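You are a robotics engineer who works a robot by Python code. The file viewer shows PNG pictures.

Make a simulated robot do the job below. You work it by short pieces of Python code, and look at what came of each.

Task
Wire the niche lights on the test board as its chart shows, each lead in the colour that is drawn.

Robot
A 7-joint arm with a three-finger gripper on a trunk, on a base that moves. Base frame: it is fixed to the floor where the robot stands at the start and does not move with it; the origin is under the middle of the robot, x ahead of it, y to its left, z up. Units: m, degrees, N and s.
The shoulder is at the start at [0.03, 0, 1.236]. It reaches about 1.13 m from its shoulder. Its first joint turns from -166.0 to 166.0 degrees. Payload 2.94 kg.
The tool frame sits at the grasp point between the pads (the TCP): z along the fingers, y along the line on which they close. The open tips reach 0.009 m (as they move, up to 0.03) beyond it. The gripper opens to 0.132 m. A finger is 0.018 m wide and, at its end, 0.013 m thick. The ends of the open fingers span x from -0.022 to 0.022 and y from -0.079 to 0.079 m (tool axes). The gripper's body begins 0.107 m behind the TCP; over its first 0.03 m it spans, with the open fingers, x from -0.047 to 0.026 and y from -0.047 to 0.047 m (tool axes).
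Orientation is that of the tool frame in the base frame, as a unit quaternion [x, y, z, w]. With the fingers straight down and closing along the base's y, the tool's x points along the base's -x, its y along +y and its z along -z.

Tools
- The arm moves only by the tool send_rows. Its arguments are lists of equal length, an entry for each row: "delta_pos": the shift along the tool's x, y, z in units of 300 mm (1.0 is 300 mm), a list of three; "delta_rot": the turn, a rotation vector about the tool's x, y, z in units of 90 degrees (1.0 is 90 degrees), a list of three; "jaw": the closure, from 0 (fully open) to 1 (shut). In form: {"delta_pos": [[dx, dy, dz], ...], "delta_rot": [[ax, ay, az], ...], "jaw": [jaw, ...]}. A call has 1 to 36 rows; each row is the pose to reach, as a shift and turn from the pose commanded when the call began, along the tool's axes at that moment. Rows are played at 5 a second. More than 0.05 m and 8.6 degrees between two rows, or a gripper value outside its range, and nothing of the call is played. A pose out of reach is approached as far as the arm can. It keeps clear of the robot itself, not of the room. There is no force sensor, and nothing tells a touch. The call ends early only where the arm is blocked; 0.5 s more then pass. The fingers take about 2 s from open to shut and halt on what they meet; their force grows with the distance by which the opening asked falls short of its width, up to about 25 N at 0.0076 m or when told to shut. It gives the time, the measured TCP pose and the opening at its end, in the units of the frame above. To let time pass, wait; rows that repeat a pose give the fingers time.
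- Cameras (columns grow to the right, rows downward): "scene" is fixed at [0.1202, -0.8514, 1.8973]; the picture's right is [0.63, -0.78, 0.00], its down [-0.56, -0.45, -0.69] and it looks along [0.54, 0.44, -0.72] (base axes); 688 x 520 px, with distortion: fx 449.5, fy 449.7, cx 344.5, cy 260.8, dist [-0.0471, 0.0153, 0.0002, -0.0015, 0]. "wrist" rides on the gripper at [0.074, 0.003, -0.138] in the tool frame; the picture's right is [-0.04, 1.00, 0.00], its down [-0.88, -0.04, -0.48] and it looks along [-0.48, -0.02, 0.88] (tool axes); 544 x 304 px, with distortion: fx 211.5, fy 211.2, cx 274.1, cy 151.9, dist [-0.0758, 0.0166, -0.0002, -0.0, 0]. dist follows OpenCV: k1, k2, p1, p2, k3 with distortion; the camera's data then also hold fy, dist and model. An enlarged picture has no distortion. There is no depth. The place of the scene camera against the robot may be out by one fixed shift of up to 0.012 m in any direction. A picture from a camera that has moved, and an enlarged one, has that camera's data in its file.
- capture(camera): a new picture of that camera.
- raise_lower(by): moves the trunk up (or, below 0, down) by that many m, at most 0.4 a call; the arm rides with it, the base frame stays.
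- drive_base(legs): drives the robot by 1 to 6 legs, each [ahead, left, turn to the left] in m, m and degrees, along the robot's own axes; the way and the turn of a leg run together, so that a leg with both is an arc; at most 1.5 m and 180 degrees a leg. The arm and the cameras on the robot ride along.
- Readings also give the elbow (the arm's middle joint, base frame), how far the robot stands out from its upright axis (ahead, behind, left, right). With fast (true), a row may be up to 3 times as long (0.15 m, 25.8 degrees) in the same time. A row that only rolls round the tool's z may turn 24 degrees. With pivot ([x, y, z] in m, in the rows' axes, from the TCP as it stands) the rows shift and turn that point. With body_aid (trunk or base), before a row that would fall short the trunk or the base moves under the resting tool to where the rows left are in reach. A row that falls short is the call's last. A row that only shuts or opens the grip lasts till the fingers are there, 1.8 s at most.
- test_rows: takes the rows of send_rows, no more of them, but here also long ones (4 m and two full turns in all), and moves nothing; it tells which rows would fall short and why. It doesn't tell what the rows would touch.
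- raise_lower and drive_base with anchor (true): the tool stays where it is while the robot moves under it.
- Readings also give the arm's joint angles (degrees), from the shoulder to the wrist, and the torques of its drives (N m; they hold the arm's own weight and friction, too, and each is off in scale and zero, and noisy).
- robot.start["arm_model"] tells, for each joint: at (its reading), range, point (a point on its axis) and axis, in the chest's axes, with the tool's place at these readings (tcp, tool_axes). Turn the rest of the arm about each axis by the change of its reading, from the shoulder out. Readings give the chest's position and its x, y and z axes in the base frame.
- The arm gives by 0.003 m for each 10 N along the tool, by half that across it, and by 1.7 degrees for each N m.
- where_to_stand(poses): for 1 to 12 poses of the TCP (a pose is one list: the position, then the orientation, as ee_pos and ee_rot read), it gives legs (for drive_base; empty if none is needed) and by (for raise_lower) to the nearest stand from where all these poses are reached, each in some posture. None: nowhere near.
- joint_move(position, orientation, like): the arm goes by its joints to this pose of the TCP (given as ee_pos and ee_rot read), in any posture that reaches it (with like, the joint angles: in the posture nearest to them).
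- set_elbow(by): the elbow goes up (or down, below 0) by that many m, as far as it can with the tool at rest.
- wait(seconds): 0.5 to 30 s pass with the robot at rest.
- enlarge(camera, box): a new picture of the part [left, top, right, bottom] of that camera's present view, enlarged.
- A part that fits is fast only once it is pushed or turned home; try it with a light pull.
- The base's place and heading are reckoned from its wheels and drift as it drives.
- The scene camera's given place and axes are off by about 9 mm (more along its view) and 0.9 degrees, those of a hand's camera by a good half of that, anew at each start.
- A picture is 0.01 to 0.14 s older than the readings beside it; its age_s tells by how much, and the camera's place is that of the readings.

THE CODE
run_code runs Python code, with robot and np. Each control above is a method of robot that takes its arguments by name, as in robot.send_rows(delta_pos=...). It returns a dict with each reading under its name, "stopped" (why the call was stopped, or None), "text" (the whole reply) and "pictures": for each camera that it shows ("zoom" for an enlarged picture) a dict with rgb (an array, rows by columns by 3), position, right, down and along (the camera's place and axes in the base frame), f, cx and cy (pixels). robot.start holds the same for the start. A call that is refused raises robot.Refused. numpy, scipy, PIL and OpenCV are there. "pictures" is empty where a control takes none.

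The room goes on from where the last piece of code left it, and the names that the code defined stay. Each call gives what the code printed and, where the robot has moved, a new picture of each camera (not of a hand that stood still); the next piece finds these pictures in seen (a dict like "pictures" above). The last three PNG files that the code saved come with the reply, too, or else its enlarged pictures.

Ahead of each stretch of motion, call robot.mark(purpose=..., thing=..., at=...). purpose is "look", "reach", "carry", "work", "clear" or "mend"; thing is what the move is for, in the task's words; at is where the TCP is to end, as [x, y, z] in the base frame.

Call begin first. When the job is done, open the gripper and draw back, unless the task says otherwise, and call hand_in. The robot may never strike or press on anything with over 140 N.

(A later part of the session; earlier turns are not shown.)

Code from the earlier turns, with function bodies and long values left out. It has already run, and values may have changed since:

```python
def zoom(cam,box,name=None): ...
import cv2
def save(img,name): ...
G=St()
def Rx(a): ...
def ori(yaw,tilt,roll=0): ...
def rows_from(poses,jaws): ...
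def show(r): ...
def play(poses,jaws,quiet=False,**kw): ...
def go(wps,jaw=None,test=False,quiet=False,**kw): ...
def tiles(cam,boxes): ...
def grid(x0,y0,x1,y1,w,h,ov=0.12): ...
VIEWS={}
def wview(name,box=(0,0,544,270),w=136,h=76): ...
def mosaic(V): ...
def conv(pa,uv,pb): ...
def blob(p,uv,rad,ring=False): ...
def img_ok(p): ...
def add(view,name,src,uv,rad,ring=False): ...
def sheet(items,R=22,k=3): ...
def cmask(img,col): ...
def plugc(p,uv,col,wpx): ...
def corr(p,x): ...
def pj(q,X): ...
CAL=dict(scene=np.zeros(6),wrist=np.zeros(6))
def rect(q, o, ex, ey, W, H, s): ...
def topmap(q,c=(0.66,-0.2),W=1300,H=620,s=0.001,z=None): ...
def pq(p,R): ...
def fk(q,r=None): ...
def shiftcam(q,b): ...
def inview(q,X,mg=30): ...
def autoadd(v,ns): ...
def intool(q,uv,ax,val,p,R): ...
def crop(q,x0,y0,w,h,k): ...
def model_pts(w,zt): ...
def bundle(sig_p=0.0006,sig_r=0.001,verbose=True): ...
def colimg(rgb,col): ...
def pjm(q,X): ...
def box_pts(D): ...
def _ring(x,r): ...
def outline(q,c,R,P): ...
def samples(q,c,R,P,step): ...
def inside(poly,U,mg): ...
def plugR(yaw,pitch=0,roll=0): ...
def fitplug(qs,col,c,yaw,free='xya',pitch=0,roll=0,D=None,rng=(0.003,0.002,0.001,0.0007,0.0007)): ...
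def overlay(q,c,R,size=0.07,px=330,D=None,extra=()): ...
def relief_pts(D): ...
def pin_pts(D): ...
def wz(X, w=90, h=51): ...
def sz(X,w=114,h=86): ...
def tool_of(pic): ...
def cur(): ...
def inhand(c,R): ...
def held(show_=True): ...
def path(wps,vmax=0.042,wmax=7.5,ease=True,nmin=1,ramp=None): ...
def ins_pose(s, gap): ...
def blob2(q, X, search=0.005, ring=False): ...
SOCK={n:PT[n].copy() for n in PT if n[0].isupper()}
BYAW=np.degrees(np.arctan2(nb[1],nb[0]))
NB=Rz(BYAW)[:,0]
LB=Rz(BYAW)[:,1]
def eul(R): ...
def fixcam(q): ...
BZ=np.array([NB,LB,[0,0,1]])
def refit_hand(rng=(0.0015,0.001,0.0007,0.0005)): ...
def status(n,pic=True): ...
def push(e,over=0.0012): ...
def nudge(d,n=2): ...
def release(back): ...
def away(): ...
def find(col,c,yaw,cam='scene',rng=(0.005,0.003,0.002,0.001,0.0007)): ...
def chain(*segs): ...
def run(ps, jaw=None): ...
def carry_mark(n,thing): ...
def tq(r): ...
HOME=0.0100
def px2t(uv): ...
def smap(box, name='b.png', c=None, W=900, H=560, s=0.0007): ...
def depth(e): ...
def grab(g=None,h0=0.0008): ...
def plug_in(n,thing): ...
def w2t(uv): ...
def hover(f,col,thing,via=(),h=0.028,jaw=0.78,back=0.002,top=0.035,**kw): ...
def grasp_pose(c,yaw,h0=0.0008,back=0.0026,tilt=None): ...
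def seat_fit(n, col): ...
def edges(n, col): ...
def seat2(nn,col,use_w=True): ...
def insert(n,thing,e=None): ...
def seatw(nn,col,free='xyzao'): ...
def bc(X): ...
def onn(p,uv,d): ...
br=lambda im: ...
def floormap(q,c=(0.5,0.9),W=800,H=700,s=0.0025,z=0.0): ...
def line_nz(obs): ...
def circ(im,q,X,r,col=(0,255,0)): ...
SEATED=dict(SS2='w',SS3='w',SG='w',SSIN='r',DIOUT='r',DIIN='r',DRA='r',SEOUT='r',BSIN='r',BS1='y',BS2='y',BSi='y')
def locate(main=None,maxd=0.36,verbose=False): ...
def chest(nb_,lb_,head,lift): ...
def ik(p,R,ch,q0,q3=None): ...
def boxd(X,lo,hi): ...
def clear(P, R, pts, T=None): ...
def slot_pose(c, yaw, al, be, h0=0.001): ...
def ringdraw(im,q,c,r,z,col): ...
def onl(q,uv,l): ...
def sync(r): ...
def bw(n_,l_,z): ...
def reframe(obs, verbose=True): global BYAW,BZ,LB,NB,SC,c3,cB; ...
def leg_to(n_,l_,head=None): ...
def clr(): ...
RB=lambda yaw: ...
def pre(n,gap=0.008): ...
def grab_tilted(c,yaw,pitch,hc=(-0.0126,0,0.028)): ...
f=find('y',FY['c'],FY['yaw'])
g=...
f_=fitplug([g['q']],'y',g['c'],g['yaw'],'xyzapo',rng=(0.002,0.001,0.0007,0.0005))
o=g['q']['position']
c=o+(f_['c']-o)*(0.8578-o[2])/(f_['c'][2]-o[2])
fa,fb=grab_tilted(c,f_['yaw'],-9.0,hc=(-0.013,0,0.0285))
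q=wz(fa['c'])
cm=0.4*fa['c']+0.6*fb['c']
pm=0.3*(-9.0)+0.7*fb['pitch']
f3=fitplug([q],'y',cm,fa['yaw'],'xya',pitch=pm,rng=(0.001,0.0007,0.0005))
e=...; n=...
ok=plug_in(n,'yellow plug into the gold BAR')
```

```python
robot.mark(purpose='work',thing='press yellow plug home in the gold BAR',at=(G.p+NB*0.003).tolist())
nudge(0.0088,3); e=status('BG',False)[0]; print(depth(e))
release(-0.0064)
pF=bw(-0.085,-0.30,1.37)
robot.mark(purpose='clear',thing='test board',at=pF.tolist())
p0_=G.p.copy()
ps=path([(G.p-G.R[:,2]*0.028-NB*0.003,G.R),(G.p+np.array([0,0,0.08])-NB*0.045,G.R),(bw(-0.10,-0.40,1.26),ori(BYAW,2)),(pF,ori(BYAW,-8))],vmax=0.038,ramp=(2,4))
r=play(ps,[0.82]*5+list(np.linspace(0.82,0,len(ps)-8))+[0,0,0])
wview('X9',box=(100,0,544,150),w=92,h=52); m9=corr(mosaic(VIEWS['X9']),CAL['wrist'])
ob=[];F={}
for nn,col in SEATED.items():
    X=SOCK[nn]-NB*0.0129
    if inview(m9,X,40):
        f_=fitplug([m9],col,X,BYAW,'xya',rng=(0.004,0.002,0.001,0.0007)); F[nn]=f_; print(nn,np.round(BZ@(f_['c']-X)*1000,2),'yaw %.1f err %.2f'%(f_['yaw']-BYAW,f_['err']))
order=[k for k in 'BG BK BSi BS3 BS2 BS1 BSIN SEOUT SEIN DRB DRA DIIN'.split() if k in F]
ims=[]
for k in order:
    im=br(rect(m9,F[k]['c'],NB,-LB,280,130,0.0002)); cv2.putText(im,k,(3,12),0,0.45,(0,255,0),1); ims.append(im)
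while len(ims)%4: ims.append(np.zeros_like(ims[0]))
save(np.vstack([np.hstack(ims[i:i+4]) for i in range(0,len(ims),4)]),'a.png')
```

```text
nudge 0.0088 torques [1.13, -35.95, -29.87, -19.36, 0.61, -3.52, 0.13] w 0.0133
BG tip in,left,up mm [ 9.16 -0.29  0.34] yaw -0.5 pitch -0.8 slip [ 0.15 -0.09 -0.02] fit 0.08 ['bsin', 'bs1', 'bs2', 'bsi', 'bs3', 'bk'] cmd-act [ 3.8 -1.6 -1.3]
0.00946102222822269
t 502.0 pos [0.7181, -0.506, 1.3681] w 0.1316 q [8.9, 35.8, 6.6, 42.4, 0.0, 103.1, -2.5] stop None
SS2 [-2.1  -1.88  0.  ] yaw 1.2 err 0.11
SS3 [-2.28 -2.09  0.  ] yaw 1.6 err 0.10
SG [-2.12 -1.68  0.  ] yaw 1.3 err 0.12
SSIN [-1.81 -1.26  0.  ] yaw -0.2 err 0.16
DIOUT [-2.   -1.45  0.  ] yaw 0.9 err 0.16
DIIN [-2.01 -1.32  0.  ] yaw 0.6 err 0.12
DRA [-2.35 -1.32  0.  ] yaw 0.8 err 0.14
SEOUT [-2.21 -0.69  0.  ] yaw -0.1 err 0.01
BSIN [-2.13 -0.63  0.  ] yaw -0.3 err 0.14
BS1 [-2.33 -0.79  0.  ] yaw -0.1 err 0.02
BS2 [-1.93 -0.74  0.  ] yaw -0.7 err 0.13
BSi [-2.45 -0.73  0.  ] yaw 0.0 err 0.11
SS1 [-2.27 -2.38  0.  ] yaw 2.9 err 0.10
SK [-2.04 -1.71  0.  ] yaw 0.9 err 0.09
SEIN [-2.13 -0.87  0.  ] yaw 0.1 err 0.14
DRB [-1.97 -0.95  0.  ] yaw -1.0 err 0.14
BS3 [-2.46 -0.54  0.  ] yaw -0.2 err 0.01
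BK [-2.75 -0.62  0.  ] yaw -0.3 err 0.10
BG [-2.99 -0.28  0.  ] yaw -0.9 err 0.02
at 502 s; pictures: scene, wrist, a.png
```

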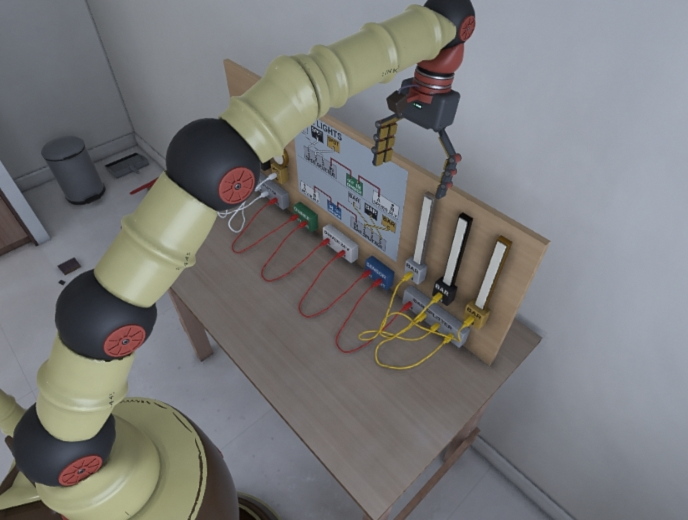

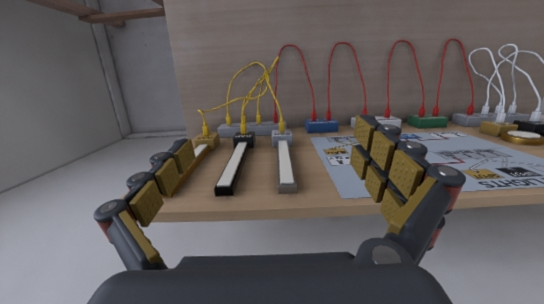

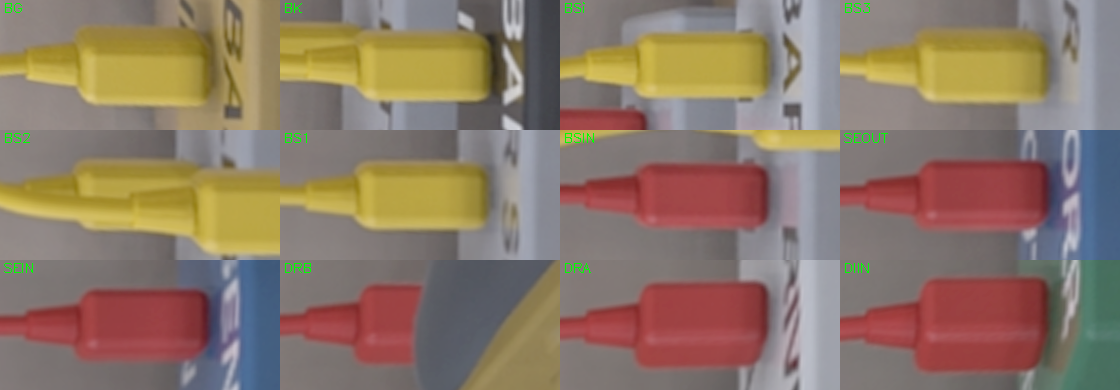

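```python
X=SOCK['SSi']-NB*0.0129; q=wz(X); f_=fitplug([q],'w',X-NB*0.002,BYAW,'xya',rng=(0.003,0.002,0.001,0.0007)); print('SSi',np.round(BZ@(f_['c']-X)*1000,2),f_['err'])
a=zoom('wrist',[430,35,544,145]); b_=zoom('scene',[325,250,505,385])
save(br(a['rgb'])[::-1,::-1].copy(),'a.png'); save(b_['rgb'],'b.png'); print(G.last['gripper_width'],bc(cur()[0]))
```

```text
SSi [-4.42 -0.11  0.  ] 0.4803084671320288
0.1316 [-0.085 -0.301  1.369]
at 502 s; pictures: a.png, b.png
```

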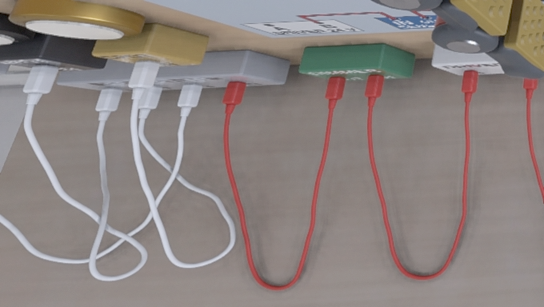

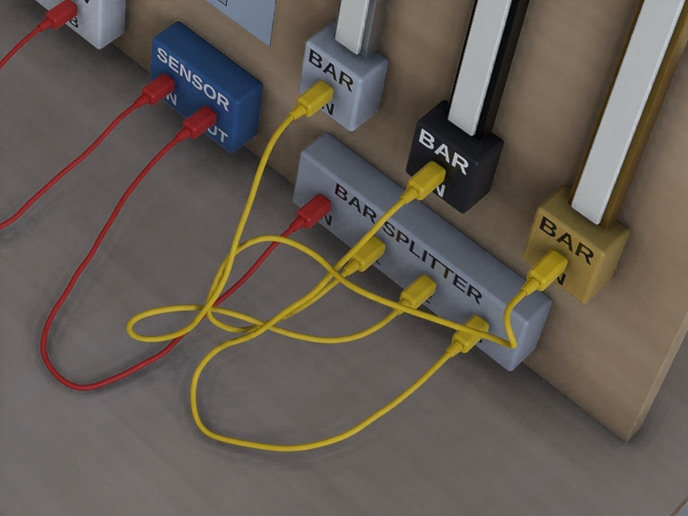

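Request:
hand_in()

```text
Handed in.
```

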